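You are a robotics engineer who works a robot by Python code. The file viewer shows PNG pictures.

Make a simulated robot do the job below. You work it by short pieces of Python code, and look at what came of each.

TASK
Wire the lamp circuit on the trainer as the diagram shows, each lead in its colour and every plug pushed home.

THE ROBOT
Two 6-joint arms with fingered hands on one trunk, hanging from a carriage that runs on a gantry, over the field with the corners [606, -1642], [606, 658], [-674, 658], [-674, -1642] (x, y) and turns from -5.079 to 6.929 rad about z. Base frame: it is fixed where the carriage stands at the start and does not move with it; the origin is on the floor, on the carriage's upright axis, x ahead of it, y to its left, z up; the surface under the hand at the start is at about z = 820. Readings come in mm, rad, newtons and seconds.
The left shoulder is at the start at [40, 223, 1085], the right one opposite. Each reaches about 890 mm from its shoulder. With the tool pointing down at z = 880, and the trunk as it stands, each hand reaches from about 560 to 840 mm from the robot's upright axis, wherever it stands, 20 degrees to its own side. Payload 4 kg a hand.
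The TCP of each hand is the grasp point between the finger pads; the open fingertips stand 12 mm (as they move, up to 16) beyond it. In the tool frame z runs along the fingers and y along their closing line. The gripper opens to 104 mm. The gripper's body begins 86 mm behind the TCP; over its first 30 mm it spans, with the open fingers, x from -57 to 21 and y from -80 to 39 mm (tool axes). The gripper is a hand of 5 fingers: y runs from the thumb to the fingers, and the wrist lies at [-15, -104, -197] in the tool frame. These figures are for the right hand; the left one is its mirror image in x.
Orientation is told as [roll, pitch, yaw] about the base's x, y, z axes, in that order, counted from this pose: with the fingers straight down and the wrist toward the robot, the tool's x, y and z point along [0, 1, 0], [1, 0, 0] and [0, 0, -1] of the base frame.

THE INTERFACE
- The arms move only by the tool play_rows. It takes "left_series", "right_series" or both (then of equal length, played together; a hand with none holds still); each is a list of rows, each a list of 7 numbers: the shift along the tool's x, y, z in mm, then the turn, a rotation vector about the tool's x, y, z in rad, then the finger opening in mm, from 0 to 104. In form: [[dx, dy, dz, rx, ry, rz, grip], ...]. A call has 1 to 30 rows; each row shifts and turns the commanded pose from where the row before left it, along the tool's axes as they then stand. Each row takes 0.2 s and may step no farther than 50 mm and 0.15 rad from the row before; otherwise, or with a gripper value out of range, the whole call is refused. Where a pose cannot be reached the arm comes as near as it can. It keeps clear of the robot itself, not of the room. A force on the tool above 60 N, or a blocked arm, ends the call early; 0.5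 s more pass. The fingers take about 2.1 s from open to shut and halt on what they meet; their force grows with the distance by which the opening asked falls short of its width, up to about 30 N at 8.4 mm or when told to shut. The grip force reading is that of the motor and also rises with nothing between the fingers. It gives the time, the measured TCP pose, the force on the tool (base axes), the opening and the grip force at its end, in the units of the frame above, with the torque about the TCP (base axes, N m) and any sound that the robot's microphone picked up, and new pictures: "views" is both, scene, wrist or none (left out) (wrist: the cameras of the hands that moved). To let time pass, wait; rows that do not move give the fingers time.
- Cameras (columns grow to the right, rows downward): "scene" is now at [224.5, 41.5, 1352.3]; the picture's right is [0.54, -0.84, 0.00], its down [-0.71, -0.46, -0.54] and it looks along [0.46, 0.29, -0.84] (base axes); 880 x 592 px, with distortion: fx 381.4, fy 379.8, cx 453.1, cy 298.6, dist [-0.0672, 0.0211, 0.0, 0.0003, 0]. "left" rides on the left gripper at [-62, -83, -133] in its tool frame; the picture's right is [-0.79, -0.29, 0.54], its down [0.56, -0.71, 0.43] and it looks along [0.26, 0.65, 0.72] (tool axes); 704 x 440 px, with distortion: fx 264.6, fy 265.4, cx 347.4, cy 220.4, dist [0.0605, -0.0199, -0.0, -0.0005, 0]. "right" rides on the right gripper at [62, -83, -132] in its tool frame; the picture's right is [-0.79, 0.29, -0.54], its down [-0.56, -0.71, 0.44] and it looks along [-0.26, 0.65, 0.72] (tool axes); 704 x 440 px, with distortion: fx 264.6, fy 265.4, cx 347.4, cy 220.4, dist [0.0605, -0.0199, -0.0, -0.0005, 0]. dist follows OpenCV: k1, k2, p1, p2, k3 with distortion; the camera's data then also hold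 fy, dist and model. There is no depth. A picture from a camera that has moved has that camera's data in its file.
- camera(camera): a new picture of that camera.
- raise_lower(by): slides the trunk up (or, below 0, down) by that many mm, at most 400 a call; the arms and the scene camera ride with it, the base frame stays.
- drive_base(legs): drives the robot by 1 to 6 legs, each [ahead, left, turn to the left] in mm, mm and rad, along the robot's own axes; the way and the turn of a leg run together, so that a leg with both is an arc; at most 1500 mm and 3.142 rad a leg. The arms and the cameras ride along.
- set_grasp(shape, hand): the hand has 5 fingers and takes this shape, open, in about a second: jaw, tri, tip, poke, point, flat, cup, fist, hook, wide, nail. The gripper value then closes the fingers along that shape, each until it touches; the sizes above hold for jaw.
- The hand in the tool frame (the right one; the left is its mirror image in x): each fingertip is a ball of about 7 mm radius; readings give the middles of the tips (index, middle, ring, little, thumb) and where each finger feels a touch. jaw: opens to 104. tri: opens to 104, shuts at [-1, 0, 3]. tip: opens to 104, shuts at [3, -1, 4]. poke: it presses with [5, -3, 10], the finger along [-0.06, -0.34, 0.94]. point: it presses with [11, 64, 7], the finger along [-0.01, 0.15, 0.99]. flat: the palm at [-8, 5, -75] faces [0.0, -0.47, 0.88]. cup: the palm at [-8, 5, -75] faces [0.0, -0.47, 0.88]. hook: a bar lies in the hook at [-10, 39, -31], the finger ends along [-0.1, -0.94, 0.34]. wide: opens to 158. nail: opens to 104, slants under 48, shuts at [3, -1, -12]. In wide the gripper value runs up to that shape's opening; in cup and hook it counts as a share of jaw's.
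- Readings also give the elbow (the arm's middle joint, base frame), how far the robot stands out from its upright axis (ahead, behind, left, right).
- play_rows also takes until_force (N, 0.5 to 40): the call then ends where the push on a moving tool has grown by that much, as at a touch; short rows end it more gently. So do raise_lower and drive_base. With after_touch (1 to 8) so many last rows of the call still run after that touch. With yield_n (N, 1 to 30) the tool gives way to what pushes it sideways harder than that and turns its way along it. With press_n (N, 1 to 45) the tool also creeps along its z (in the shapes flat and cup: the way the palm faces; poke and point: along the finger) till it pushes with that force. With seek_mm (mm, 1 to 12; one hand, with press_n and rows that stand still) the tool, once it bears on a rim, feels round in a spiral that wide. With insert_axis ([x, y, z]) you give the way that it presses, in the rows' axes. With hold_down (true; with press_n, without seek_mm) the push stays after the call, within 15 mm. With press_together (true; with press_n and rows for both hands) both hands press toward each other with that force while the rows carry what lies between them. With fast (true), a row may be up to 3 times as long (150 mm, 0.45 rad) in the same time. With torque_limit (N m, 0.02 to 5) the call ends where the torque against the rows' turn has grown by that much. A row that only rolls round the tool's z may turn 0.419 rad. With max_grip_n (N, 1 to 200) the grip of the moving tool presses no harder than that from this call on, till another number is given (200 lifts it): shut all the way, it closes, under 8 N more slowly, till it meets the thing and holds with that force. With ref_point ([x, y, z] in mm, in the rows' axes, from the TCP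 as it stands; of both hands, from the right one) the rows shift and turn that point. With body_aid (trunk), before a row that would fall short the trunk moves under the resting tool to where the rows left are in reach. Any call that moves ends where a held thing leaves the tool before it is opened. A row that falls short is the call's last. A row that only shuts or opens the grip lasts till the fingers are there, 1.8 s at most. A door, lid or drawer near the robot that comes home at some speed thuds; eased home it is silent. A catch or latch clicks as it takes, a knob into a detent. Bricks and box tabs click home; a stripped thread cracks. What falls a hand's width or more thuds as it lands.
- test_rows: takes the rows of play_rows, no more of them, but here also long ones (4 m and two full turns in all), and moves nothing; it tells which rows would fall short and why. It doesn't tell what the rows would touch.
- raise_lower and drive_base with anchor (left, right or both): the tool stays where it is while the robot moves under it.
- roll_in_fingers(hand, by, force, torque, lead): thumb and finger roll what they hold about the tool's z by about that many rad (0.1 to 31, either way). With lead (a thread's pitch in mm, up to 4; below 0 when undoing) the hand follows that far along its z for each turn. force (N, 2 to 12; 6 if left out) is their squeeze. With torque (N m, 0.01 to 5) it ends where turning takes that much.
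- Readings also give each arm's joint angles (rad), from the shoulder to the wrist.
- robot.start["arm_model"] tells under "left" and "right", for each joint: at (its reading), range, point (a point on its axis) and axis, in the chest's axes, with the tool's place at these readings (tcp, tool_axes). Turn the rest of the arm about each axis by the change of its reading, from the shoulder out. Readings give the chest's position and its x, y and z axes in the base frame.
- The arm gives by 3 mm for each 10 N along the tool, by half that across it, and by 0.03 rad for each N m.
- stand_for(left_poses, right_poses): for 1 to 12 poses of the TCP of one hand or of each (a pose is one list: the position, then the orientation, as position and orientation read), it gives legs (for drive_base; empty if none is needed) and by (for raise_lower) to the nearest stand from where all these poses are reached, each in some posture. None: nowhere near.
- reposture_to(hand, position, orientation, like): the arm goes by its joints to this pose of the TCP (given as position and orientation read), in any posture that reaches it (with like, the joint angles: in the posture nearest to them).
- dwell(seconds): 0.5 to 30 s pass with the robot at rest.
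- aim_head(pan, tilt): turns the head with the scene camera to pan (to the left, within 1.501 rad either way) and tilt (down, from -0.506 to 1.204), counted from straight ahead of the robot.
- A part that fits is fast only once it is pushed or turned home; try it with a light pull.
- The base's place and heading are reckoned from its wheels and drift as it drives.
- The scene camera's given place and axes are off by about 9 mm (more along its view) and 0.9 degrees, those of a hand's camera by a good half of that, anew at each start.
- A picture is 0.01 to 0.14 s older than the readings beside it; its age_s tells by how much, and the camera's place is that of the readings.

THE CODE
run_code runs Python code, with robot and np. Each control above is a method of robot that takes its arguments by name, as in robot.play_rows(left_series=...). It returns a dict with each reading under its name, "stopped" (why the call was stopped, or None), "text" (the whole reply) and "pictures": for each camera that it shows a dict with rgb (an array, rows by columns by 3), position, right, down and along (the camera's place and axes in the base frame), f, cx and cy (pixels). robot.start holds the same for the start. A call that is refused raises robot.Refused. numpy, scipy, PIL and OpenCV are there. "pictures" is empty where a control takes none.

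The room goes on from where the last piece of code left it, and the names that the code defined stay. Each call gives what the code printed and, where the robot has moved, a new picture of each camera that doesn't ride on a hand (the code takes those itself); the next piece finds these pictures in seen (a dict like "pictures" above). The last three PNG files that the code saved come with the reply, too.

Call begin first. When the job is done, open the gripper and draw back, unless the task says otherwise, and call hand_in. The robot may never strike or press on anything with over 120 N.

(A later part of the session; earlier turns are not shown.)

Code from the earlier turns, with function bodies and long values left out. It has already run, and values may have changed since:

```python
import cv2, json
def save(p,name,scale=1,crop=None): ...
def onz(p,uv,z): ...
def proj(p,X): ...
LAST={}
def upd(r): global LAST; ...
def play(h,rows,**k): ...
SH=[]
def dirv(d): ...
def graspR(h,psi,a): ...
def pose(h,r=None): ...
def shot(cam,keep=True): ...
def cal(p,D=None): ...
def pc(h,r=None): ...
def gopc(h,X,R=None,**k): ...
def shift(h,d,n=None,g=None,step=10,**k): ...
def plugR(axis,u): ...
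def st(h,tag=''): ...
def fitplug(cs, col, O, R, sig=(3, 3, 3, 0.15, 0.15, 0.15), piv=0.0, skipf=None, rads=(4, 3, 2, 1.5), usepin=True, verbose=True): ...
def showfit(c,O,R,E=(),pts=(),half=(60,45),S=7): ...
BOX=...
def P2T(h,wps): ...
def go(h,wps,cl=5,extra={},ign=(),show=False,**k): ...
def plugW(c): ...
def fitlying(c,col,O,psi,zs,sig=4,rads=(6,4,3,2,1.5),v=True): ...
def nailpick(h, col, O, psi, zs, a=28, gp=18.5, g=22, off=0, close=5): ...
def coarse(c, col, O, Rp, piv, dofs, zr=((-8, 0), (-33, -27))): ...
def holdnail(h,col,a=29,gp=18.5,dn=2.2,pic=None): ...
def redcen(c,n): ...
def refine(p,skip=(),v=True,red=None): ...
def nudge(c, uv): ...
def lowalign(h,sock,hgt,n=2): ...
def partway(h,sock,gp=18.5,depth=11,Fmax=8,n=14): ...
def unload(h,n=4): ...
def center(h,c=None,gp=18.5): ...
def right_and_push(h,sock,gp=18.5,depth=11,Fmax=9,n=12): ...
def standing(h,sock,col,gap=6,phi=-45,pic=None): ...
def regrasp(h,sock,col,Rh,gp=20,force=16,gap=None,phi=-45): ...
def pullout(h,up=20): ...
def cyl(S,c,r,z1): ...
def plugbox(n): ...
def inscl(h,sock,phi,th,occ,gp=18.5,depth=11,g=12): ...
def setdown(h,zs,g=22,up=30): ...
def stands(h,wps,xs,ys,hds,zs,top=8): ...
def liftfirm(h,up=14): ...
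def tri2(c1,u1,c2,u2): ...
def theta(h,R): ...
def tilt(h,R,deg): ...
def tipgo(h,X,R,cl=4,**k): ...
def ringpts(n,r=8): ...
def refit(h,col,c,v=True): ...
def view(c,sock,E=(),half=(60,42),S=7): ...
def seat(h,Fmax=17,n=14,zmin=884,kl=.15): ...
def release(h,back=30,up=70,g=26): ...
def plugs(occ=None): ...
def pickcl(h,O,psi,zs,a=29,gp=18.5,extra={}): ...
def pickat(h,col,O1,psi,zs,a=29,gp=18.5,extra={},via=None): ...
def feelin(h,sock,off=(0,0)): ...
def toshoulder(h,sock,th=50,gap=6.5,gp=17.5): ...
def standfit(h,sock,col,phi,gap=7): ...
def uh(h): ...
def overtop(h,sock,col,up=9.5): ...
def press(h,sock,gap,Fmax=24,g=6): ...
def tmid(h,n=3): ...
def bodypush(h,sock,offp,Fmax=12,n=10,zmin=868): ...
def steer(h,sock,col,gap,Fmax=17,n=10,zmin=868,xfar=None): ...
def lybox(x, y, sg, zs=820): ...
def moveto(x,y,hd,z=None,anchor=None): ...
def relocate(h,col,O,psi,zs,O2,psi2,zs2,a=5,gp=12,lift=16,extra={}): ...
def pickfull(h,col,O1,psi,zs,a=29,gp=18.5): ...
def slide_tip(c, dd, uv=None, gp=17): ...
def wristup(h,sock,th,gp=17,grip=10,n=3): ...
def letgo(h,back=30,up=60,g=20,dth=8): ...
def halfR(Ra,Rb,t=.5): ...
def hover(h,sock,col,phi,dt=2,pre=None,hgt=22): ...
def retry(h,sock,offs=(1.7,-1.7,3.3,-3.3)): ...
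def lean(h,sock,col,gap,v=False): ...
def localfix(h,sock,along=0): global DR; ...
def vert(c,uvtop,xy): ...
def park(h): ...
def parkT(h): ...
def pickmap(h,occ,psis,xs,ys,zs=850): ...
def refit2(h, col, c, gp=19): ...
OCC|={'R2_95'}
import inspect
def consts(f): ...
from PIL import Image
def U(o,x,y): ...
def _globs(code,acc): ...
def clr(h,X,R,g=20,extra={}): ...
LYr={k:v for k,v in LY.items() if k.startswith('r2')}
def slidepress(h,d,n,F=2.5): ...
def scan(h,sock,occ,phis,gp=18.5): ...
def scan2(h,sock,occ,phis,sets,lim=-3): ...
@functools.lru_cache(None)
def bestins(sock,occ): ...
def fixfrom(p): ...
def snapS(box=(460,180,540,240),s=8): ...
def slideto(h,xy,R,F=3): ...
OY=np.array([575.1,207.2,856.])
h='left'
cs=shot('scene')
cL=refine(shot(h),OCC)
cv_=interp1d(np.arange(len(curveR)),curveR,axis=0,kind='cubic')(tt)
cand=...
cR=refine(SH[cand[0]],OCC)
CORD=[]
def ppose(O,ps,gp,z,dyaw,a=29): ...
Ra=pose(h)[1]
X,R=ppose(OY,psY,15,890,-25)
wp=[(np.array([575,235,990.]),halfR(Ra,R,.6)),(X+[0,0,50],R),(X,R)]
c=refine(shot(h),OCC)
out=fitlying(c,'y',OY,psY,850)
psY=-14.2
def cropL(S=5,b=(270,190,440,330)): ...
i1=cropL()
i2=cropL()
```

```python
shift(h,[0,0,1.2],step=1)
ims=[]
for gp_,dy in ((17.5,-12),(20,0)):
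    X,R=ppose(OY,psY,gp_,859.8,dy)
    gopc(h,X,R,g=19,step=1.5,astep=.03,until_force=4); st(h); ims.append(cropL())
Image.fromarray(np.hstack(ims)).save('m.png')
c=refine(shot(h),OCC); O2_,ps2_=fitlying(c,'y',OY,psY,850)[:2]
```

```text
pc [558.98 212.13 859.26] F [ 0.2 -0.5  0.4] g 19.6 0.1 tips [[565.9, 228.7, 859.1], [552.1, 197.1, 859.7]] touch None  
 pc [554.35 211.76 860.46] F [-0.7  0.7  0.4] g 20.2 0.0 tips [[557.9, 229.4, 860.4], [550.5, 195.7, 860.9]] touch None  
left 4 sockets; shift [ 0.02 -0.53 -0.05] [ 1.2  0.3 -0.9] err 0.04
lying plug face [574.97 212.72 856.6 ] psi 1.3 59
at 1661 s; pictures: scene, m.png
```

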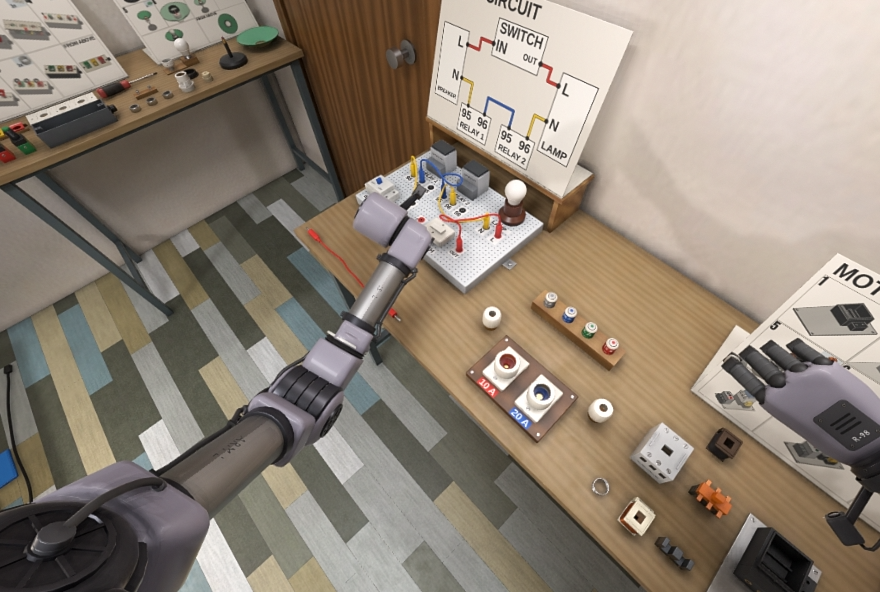

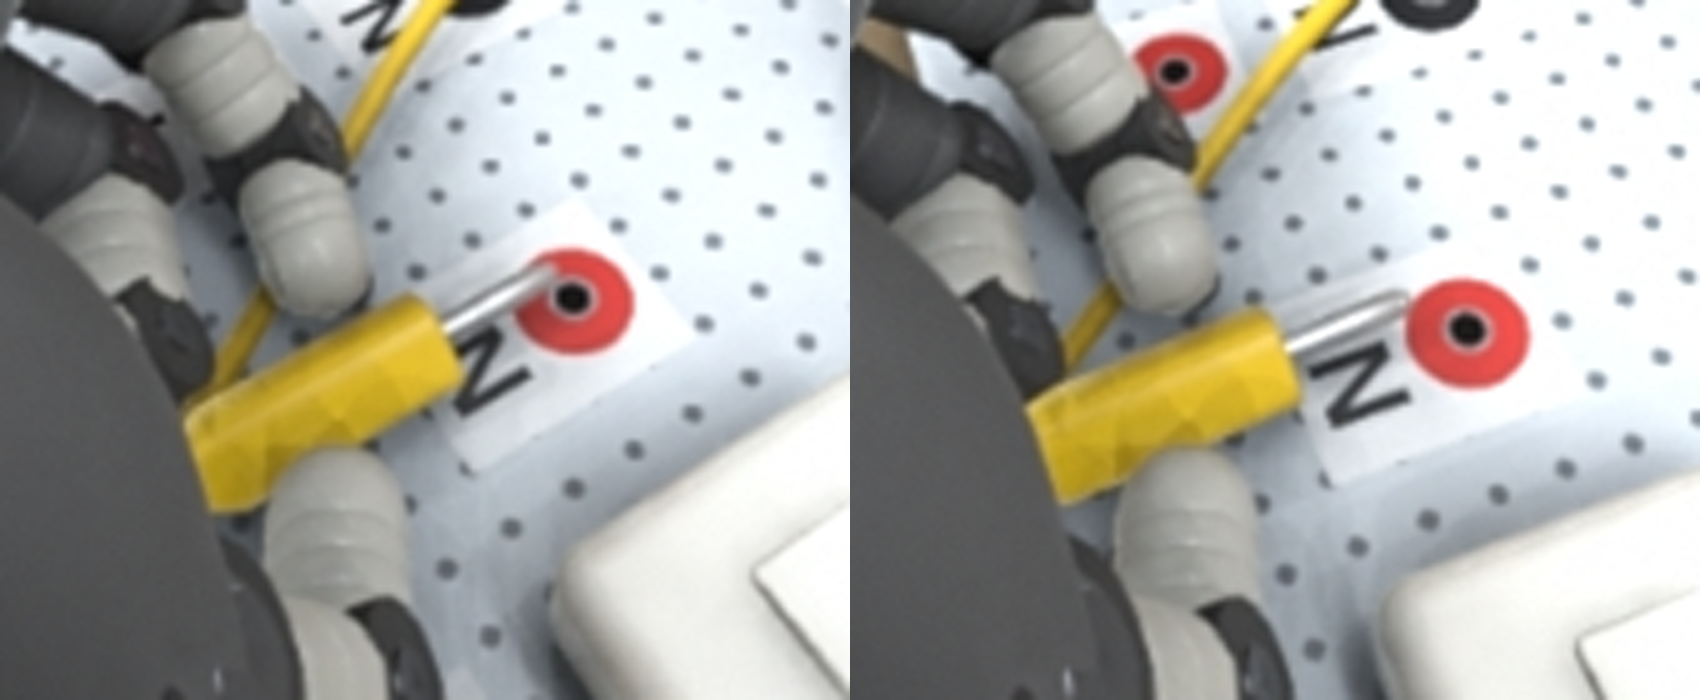

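```python
X,R=ppose(O2_,ps2_,20,858.8,-9); print(clr(h,X,R,19))
gopc(h,X,R,g=18,step=1,astep=.03,until_force=4); st(h); i1=cropL()
dn=list(pose(h)[1].T@np.array([0,0,-1.]))
play(h,[[0,0,0,0,0,0,18]]*4,press_n=2,insert_axis=dn); st(h,'pressed')
play(h,[[0,0,0,0,0,0,0]]*3,press_n=2,insert_axis=dn,max_grip_n=5); st(h,'closed'); i2=cropL()
Image.fromarray(np.hstack([i1,i2])).save('m.png')
```

```text
{'board': 1, 'sw': 8, 'rocker': 20}
 pc [556.25 212.44 859.15] F [-0.4  0.5  0.1] g 18.5 0.0 tips [[557.3, 228.8, 858.7], [555.4, 197.7, 860.1]] touch None  
pressed pc [556.25 212.74 858.65] F [-0.53  0.06  1.6 ] g 18.2 0.0 tips [[557.3, 229.1, 858.2], [554.9, 197.6, 859.3]] touch [(1, [538.5, 212.3, 861.8]), (4, [554.3, 204.1, 854.4])]  
closed pc [555.25 212.94 857.95] F [ 0.24 -0.28  2.37] g 11.2 4.9 tips [[558.2, 225.9, 857.8], [552.7, 199.5, 857.1]] touch [(0, [559.4, 220.4, 857.9]), (4, [551.9, 205.4, 854.3])]
at 1665 s; pictures: scene, m.png
```

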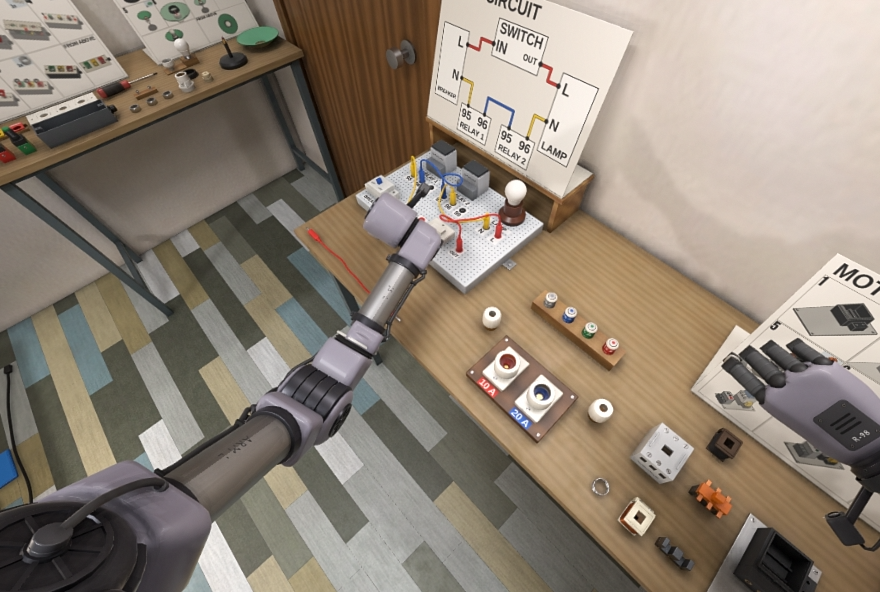

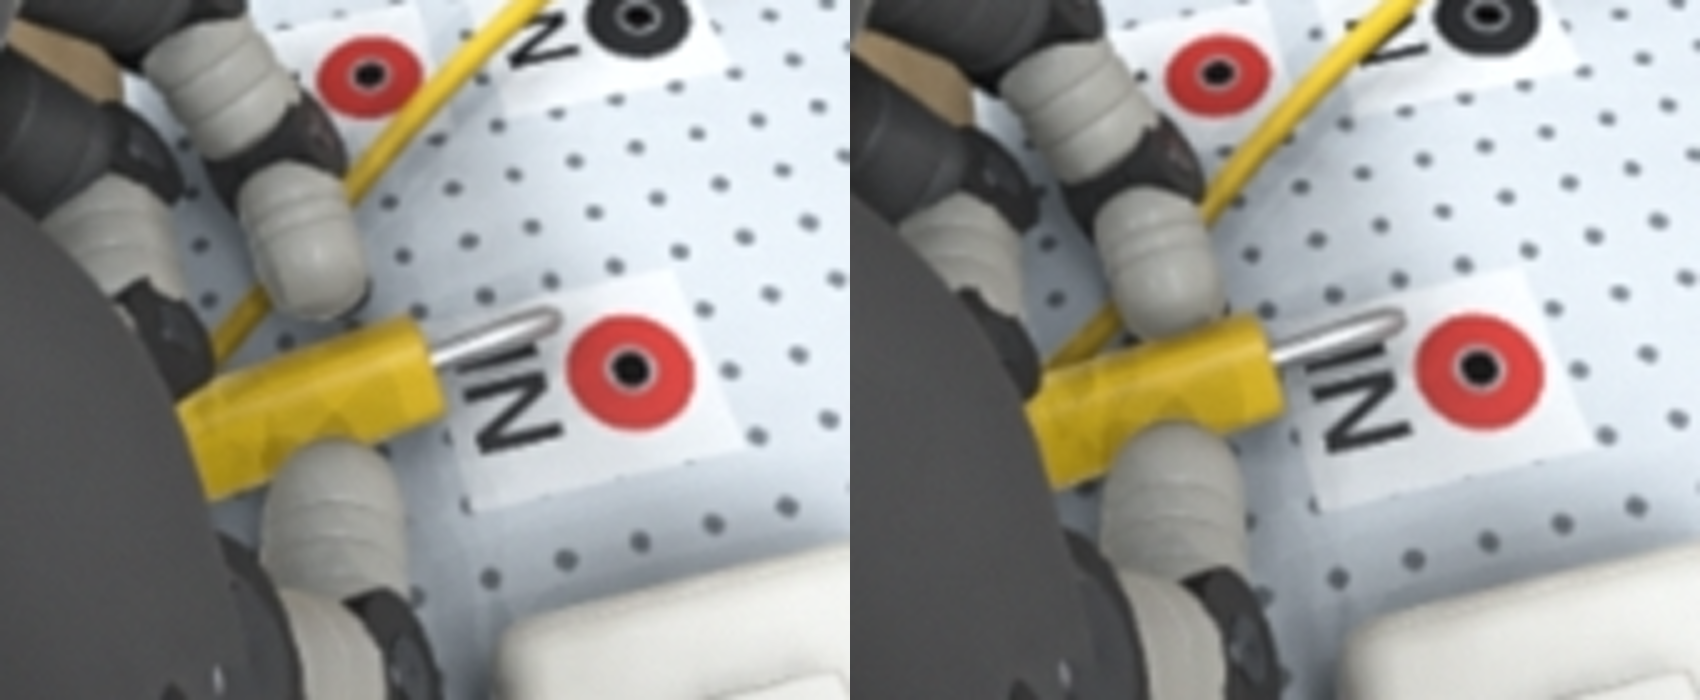

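```python
shift(h,[4,5,7],step=1.5); st(h,'lifted'); i1=cropL()
play(h,[[0,0,0,0,0,0,0]]*3,max_grip_n=8); st(h,'8N')
play(h,[[0,0,0,0,0,0,0]]*3,max_grip_n=12); upd(robot.dwell(seconds=.5)); st(h,'12N'); i2=cropL()
Image.fromarray(np.hstack([i1,i2])).save('m.png')
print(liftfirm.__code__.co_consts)
```

```text
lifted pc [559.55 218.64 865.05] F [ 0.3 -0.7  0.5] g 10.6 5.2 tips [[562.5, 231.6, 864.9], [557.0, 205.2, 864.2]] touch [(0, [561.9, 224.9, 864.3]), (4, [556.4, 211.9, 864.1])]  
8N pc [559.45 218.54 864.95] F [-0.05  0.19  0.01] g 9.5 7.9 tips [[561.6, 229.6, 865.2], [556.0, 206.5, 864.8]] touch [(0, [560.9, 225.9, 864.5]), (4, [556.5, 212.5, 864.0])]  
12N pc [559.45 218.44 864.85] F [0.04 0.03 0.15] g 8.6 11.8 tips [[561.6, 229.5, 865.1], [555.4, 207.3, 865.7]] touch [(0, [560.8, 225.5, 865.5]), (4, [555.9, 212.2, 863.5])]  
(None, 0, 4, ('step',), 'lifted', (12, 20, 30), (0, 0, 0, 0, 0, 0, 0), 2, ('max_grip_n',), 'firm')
at 1669 s; pictures: scene, m.png
```

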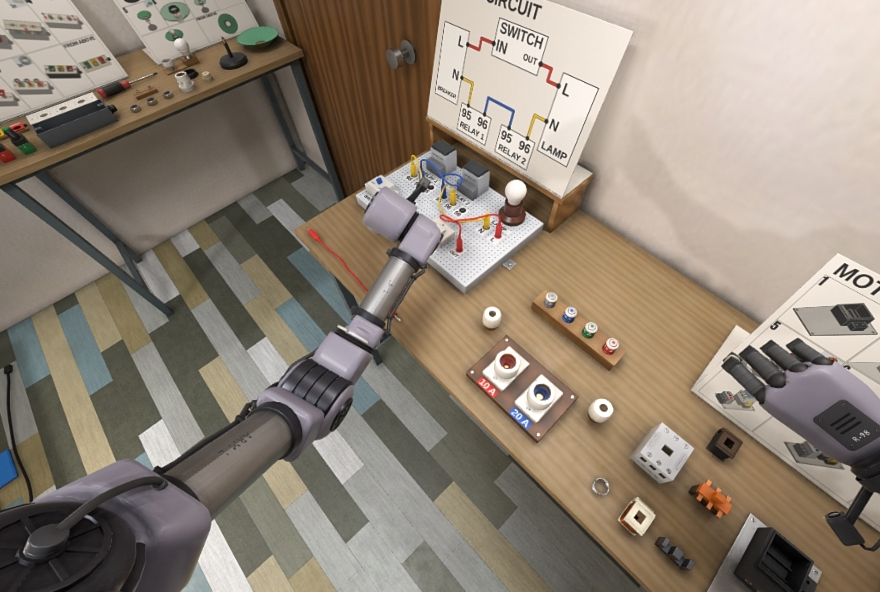

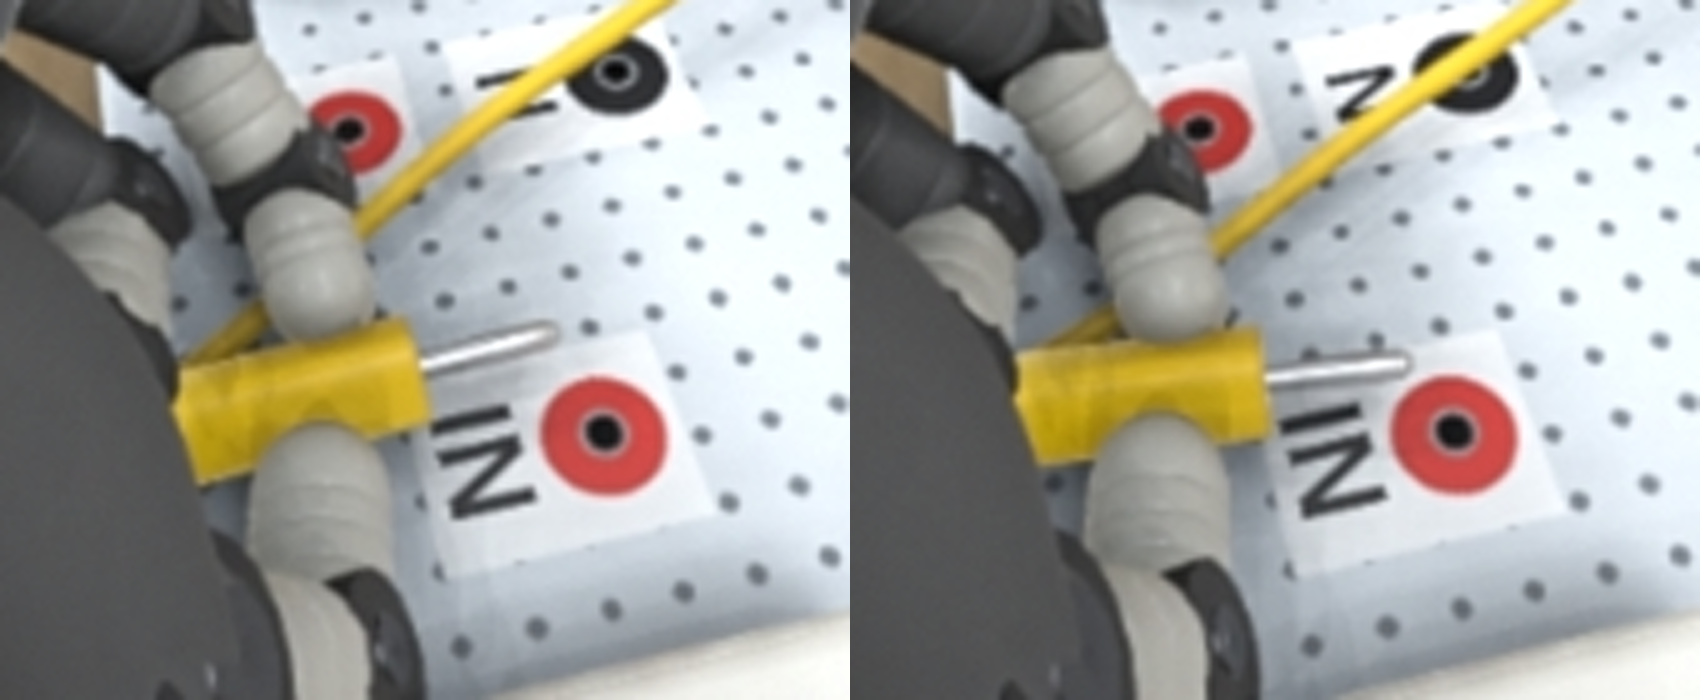

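```python
for n_ in (20,30): play(h,[[0,0,0,0,0,0,0]]*2,max_grip_n=n_)
upd(robot.dwell(seconds=.7)); st(h,'firm')
shift(h,[3,4,12],step=3); upd(robot.dwell(seconds=.5)); st(h)
c=cal(shot(h))
out=holdnail(h,'y',a=29,gp=19,pic=c)
print(type(out), len(out) if out is not None else None)
O_,Rp_=plugW(c)[:2]; print(O_,Rp_,(O_-pc(h))@Rp_[:,2], uh(h))
Image.fromarray(showfit(c,O_,Rp_)).save('f.png')
```

```text
firm pc [559.45 218.54 865.05] F [-0.05  0.11 -0.16] g 0.3 25.2 tips [[560.5, 226.4, 865.1], [547.4, 210.9, 860.1]] touch [(0, [560.6, 223.2, 860.9]), (4, [552.4, 214.0, 858.9])]  
 pc [563.35 222.04 875.45] F [-0.11 -0.25 -0.3 ] g 0.3 25.5 tips [[564.4, 229.9, 875.5], [551.3, 214.4, 870.5]] touch [(0, [564.1, 226.3, 871.9]), (4, [556.6, 216.6, 869.4])]  
fit d [ 1.21 -0.01 -0.55] [ 0.05 -1.66 -0.15] sd [0.16 0.15 0.18] [0.69 0.56 1.67] n [34] med 0.18
<class 'tuple'> 4
[573.9  224.55 868.15] [[ 0.36 -0.    0.93]
 [ 0.93 -0.01 -0.36]
 [ 0.01  1.    0.  ]] 8.914313029239812 [0.13 0.99 0.  ]
at 1673 s; pictures: scene, f.png
```

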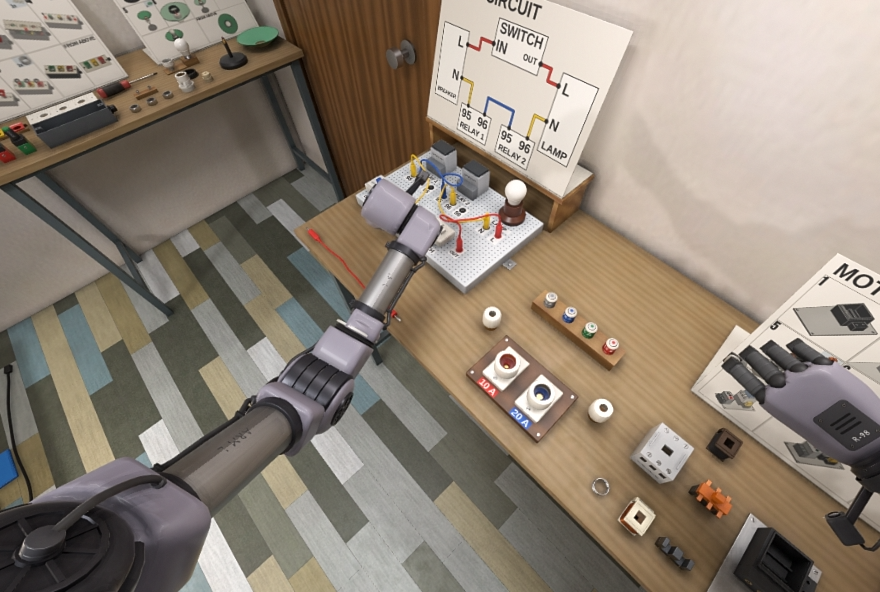

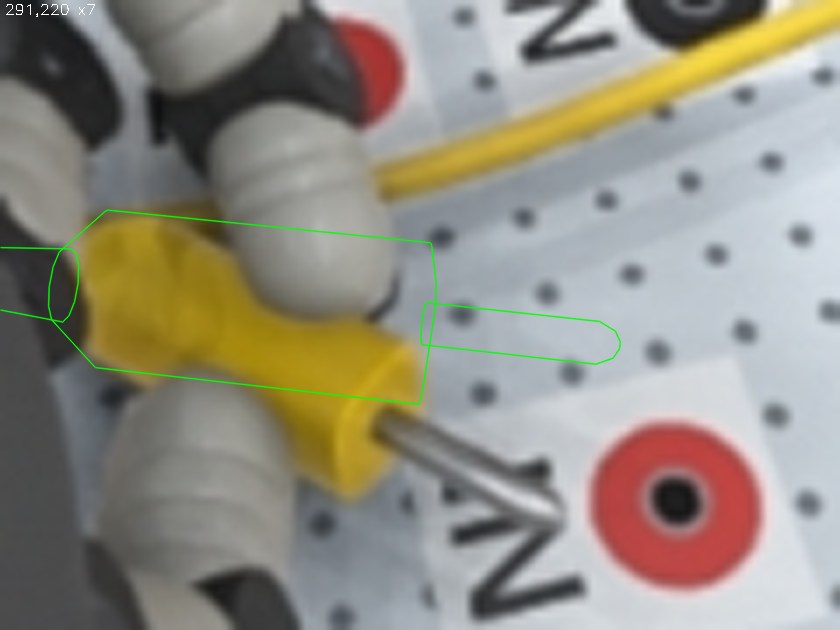

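```python
play(h,[[0,0,0,0,0,0,0]]*3,max_grip_n=14); st(h,'14')
play(h,[[0,0,0,0,0,0,0]]*3,max_grip_n=8); upd(robot.dwell(seconds=.7)); st(h,'8')
c=refine(shot(h),OCC); save(c,'r.png',scale=5,crop=(260,180,450,330))
print(LAST['left_fingertips'],LAST['left_touch'])
```

```text
14 pc [563.25 221.94 875.55] F [ 0.04 -0.32  0.07] g 0.3 6.7 tips [[565.2, 230.3, 874.8], [556.9, 211.5, 873.0]] touch [(0, [565.3, 226.1, 872.8]), (4, [560.8, 215.3, 868.8])]  
8 pc [563.25 221.94 875.55] F [ 0.18 -0.02  0.13] g 0.3 5.0 tips [[566.1, 230.0, 875.2], [556.9, 211.5, 873.0]] touch [(0, [564.4, 227.2, 872.1]), (4, [560.8, 215.2, 869.1])]  
left 3 sockets; shift [-0.55  0.02  0.63] [ 1.5 -1.4  0.1] err 0.09
[[-7.0, 6.5, -10.9], [9.6, -2.8, -56.2], [26.7, -5.5, -63.2], [42.4, -8.0, -68.0], [4.1, -10.9, -13.0]] [[-3.7, 4.1, -9.0], None, None, None, [2.2, -7.3, -7.8]]
at 1676 s; pictures: scene, r.png
```

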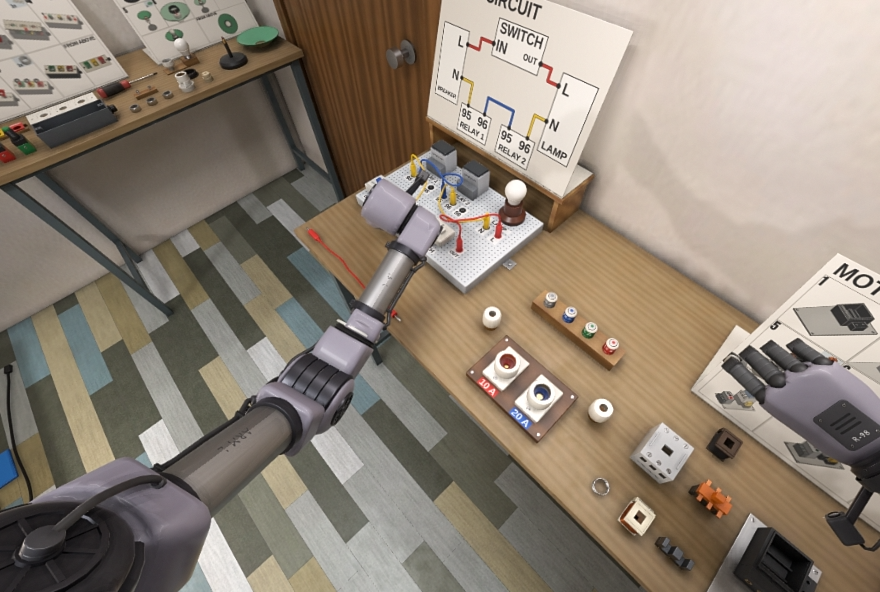

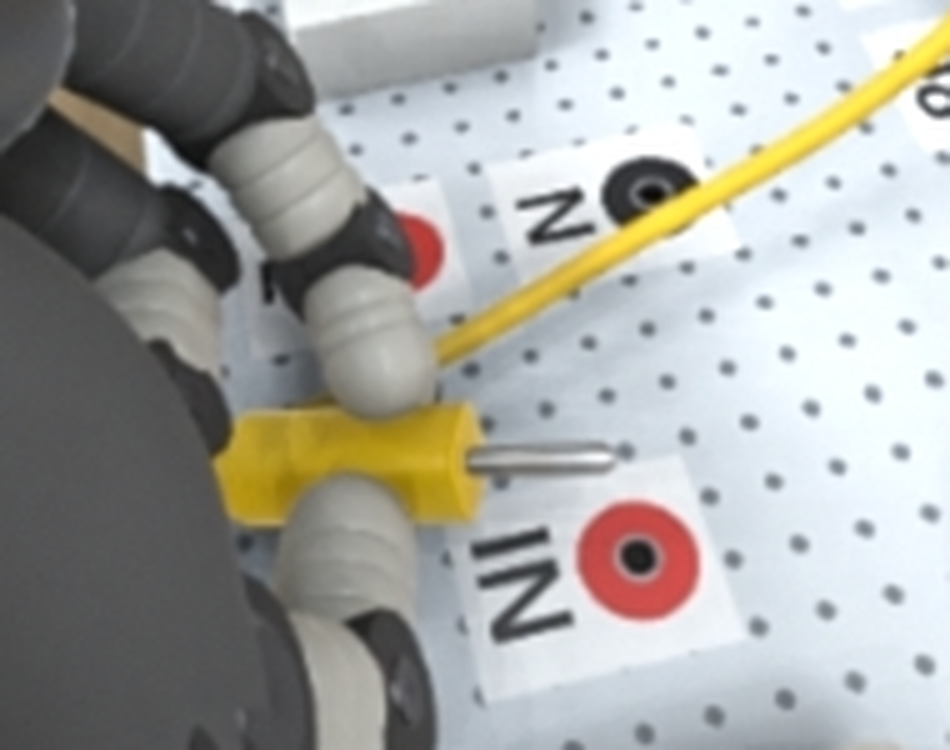

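```python
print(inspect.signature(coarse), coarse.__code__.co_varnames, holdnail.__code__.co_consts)
best_=None
for pit in (0,10,20,30,40):
    ax=np.r_[dirv(-10)[:2]*np.cos(np.radians(pit)),np.sin(np.radians(pit))]
    cen=np.array([562.6,221.2,870.5])
    for gp_ in (14,):
        O0=cen+gp_*ax
        try:
            out=fitplug([c],'y',O0,plugR(ax,uh(h)),sig=(2,2,1.5,.2,.2,.4),piv=-gp_,rads=(5,4,3,2,1.5))
            print(pit,np.round(out[0],1),np.round(out[1][:,2],2)); 
            if pit==20: best_=out
        except Exception as e: print(pit,e)
Image.fromarray(showfit(c,best_[0],best_[1])).save('f.png')
```

```text
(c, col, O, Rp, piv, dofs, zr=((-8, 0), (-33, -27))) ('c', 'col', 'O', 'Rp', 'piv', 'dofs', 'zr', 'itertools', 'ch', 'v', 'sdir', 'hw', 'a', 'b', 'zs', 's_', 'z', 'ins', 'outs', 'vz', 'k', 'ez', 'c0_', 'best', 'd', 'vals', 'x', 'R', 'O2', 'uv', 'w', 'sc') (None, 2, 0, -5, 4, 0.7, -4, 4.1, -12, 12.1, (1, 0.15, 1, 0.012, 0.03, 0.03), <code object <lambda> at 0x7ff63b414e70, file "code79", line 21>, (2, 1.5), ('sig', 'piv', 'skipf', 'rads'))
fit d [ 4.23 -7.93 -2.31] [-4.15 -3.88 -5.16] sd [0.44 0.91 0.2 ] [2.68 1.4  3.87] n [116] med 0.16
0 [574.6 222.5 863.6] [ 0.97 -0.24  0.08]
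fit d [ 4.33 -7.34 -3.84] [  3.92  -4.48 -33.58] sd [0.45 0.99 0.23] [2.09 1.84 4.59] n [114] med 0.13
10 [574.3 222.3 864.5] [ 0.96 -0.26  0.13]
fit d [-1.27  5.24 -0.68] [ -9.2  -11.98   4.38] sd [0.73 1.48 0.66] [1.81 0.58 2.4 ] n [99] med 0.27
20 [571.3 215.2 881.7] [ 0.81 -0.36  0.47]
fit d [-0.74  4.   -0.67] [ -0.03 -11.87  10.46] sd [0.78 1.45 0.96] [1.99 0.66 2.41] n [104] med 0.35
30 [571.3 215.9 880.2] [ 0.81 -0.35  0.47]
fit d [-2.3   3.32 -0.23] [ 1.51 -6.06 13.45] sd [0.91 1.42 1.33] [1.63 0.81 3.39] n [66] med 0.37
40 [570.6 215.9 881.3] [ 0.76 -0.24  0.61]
at 1676 s; pictures: f.png
```

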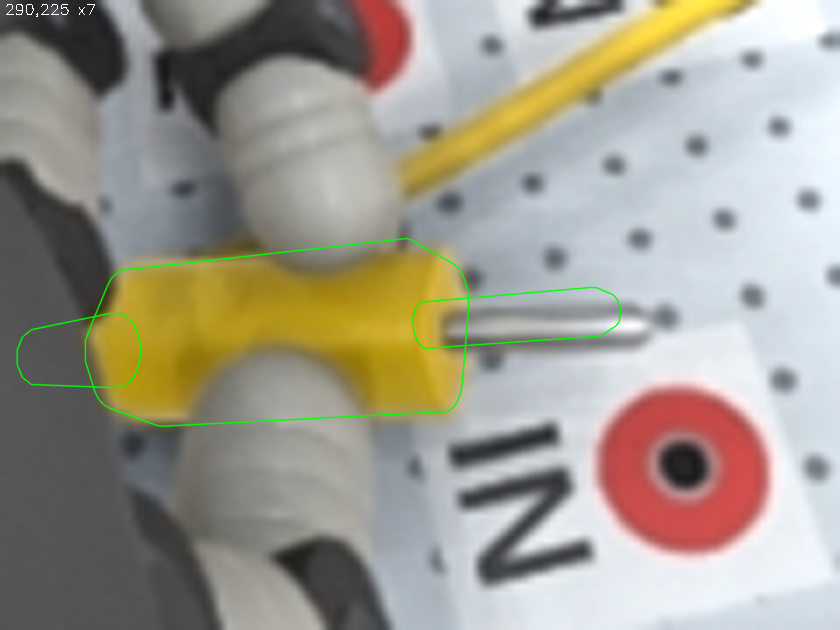

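```python
wp=[(np.array([567,224,885.]),graspR(h,-12,29)),(np.array([578,226,888.]),graspR(h,-50,29)),(np.array([585,220,888.]),graspR(h,-85,29)),(np.array([585,215,884.]),graspR(h,-112,29))]
print(clr(h,[585,215,858],graspR(h,-112,29),16),clr(h,[587,219,858],graspR(h,-115,29),16))
BOX.pop('yarch',None)
go(h,P2T(h,wp),cl=4,extra=plugs(),step=3,astep=.04,show=True)
upd(robot.dwell(seconds=.7)); st(h)
c=refine(shot(h),OCC); save(c,'r.png',scale=1.8)
cs=cal(shot('scene')); save(cs,'s.png',scale=5,crop=(340,130,530,280))
```

```text
{'yarch': -18, 'board': 0, 'brk': 16, 'brk2': 18, 'sw': 21, 'lever': 23} {'yarch': -22, 'board': 0, 'brk': 14, 'brk2': 16, 'lever': 20, 'sw': 23}
ok  m0.68 e0.000 sv0.52 [ 0.6  0.3  1.2 -0.2 -1.3  1.5] {'sw': 18}
ok  m0.71 e0.000 sv0.44 [ 0.6  0.5  1.2  0.4 -1.1  0.7] {'sw': 20}
ok  m0.55 e0.000 sv0.11 [ 1.   0.5  0.6  0.8 -1.2 -0.2] {'brk': 19, 'brk2': 22}
BAD m0.00 e0.348 sv0.12 [ 1.4  0.4  0.   0.8 -1.4 -0.9] {'brk': 20, 'brk2': 23}
ok  m0.68 e0.000 sv0.52 [ 0.6  0.3  1.2 -0.2 -1.3  1.5] {'sw': 18}
ok  m0.71 e0.000 sv0.44 [ 0.6  0.5  1.2  0.4 -1.1  0.7] {'sw': 20}
ok  m0.55 e0.000 sv0.11 [ 1.   0.5  0.6  0.8 -1.2 -0.2] {'brk': 19, 'brk2': 22}
BAD m0.00 e0.348 sv0.12 [ 1.4  0.4  0.   0.8 -1.4 -0.9] {'brk': 20, 'brk2': 23}
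Traceback (most recent call last):
  File "code291", line 4, in <module>
    go(h,P2T(h,wp),cl=4,extra=plugs(),step=3,astep=.04,show=True)
    ~~^^^^^^^^^^^^^^^^^^^^^^^^^^^^^^^^^^^^^^^^^^^^^^^^^^^^^^^^^^^
  File "code45", line 13, in go
    check(h,wps,extra,ign=ign);raise RuntimeError('path not ok')
                               ^^^^^^^^^^^^^^^^^^^^^^^^^^^^^^^^^
RuntimeError: path not ok
at 1676 s; pictures: none, as the robot has not moved
```

```python
wp=[(np.array([565,222,882.]),graspR(h,-15,29)),(np.array([565,217,882.]),graspR(h,-42,29))]
go(h,P2T(h,wp),cl=4,extra=plugs(),step=3,astep=.04,show=True)
print(clr(h,[565,217,858],graspR(h,-42,29),16))
upd(robot.dwell(seconds=.5)); st(h); i1=cropL()
shift(h,[0,0,-18],step=1.5,until_force=2); st(h); i2=cropL()
Image.fromarray(np.hstack([i1,i2])).save('m.png')
```

```text
ok  m0.69 e0.000 sv0.53 [ 0.6  0.3  1.3 -0.2 -1.3  1.4] {'sw': 17, 'board': 24}
ok  m0.72 e0.000 sv0.50 [ 0.6  0.4  1.3  0.3 -1.2  0.9] {'sw': 19, 'board': 24}
{'board': 0, 'sw': 19}
 pc [565.76 217.11 881.88] F [-0.01  0.14  0.14] g 0.3 6.5 tips [[571.5, 223.1, 880.7], [554.6, 212.1, 878.3]] touch [(0, [569.8, 220.3, 877.9]), (4, [560.0, 215.1, 874.9])]  
 pc [565.36 216.81 865.68] F [0.1 0.  0.7] g 0.4 7.9 tips [[572.1, 221.8, 865.2], [555.9, 210.8, 863.2]] touch [(0, [569.5, 220.4, 861.8]), (4, [559.8, 213.0, 859.0])]
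at 1684 s; pictures: scene, m.png
```

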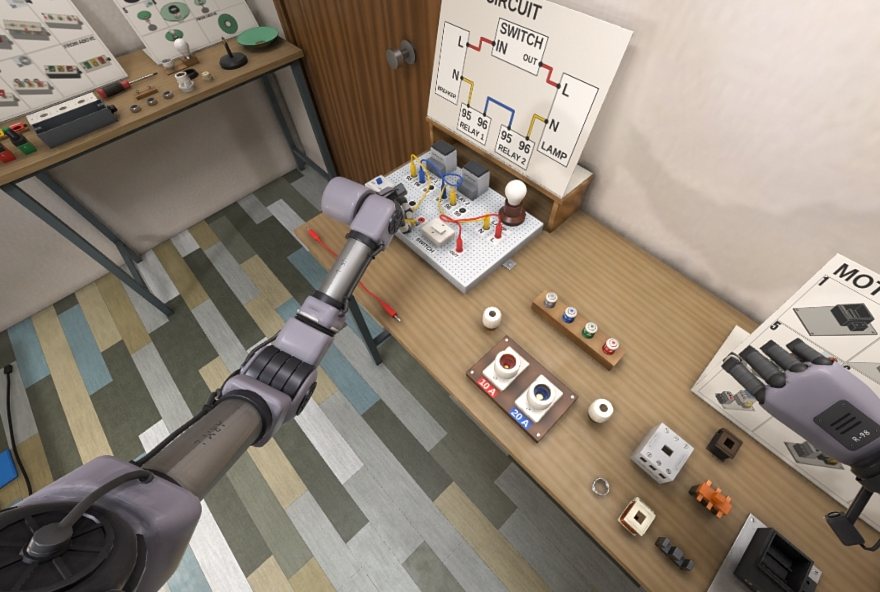

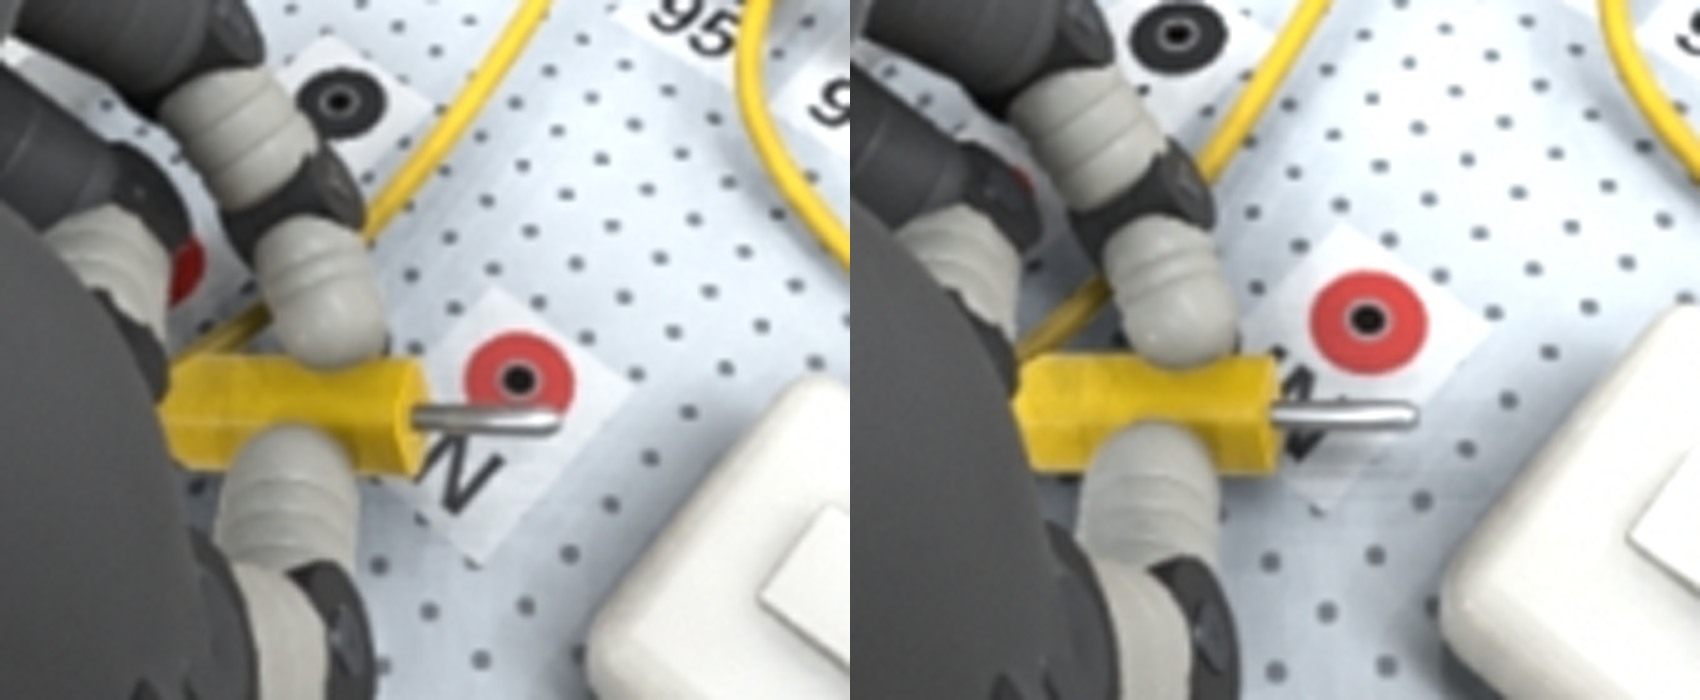

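```python
dn=list(pose(h)[1].T@np.array([0,0,-1.]))
play(h,[[0,0,0,0,0,0,0]]*2,max_grip_n=3)
play(h,[[0,0,0,0,0,0,0]]*8,press_n=2.5,insert_axis=dn); st(h,'pressed'); i1=cropL()
play(h,[[0,0,0,0,0,0,15]]*2); st(h,'open'); i2=cropL()
c=refine(SH[-1],OCC)
Image.fromarray(np.hstack([i1,i2])).save('m.png')
O2_,ps2_=fitlying(c,'y',np.r_[pc(h)[:2],856]+14*dirv(-46),-46,850)[:2]
```

```text
pressed pc [565.66 216.41 863.38] F [0.67 0.09 1.63] g 0.6 3.1 tips [[573.2, 221.8, 862.0], [556.0, 209.6, 861.2]] touch [(0, [570.2, 219.8, 860.1]), (4, [561.0, 212.4, 857.4])]  
open pc [565.16 215.61 863.28] F [0.04 0.05 0.87] g 14.8 0.2 tips [[575.3, 227.4, 863.1], [555.3, 204.5, 863.5]] touch None  
left 3 sockets; shift [-0.11 -0.35 -0.11] [0.8 2.1 0.3] err 0.18
lying plug face [572.57 207.62 856.  ] psi -40.4 67
at 1688 s; pictures: scene, m.png
```

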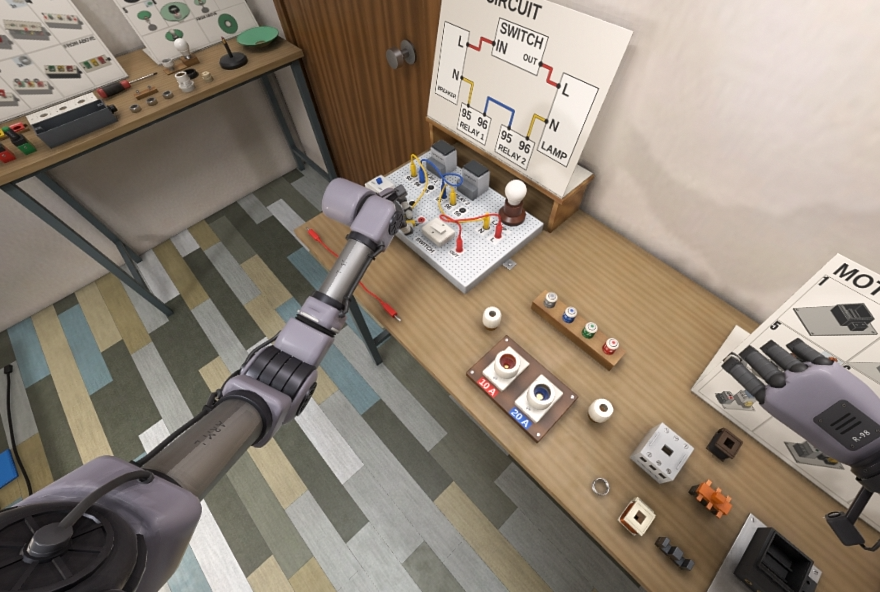

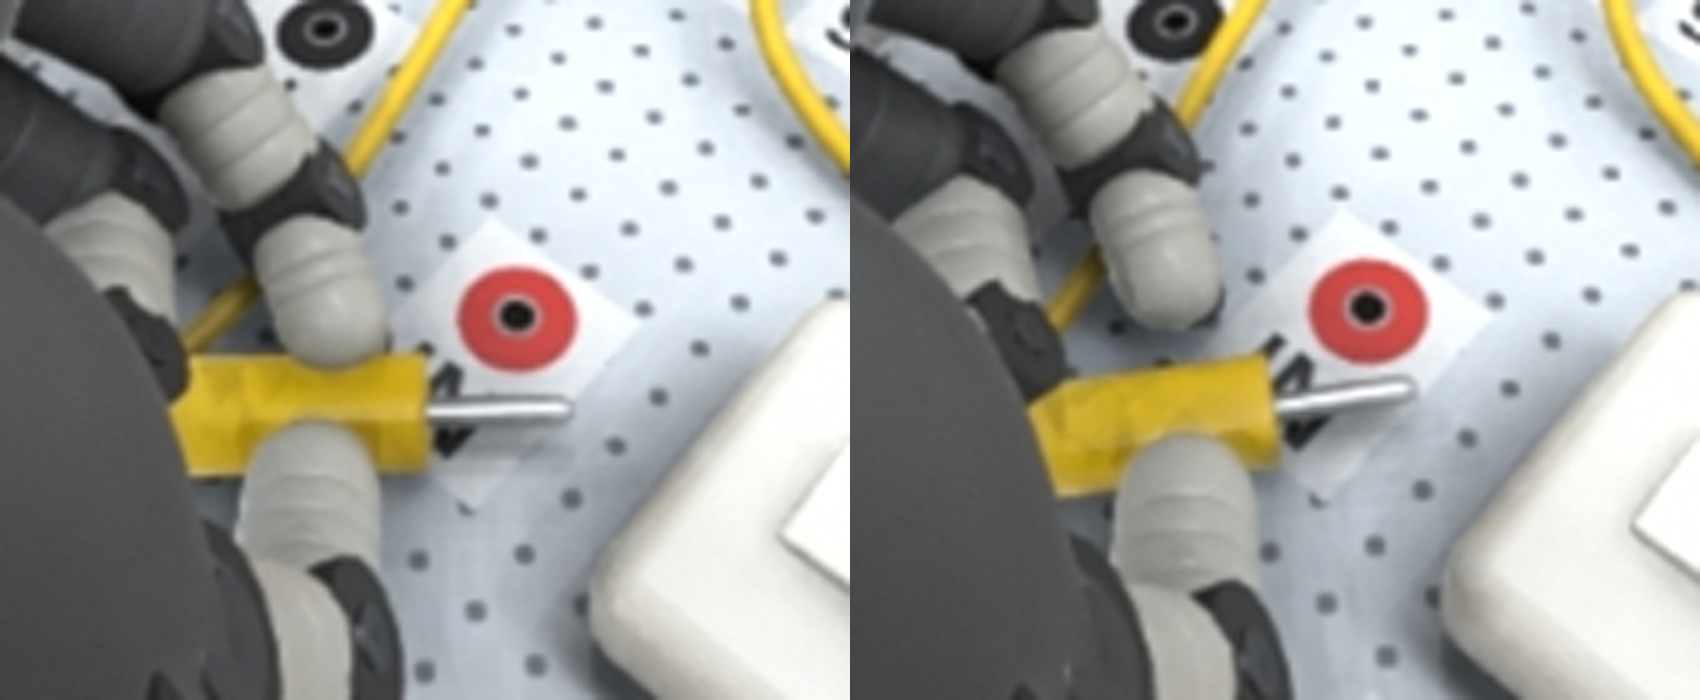

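```python
X,R=ppose(O2_,ps2_,20,862,0)
gopc(h,X,R,g=18,step=1.5,astep=.03,until_force=4); st(h); i1=cropL()
c=refine(SH[-1],OCC); O3_,ps3_=fitlying(c,'y',O2_,ps2_,850)[:2]
shift(h,[0,0,-6],step=1,until_force=1.5); st(h); i2=cropL()
c=refine(SH[-1],OCC); O3_,ps3_=fitlying(c,'y',O3_,ps3_,850)[:2]
rel=pc(h)-O3_; print('gp',-rel@dirv(ps3_),'lat',rel@dirv(ps3_+90))
Image.fromarray(np.hstack([i1,i2])).save('m.png')
```

```text
pc [558.63 220.63 860.94] F [ 0.6  0.3 -0.3] g 16.8 0.0 tips [[569.0, 233.6, 860.4], [549.3, 207.7, 861.3]] touch None  
left 3 sockets; shift [-0.05 -0.37  0.45] [ 1.5  0.5 -1.5] err 0.17
lying plug face [571.91 210.64 856.24] psi -29.5 75
 pc [558.07 222.75 859.35] F [ 1.3 -0.7  1.3] g 18.3 0.1 tips [[568.5, 235.6, 858.8], [548.7, 209.8, 859.7]] touch [(4, [550.1, 215.6, 850.8])] stopped in row 5 (left hand): the force on the tool changed by as much as was asked; the commanded pose now lies on the row's line, as far along as the tool got 
left 3 sockets; shift [-0.86 -0.47 -0.63] [ 2.9  0.5 -1.3] err 0.12
lying plug face [569.25 208.7  864.44] psi -29.2 89
gp 16.612011145985807 lat 6.8070549305167525
at 1691 s; pictures: scene, m.png
```

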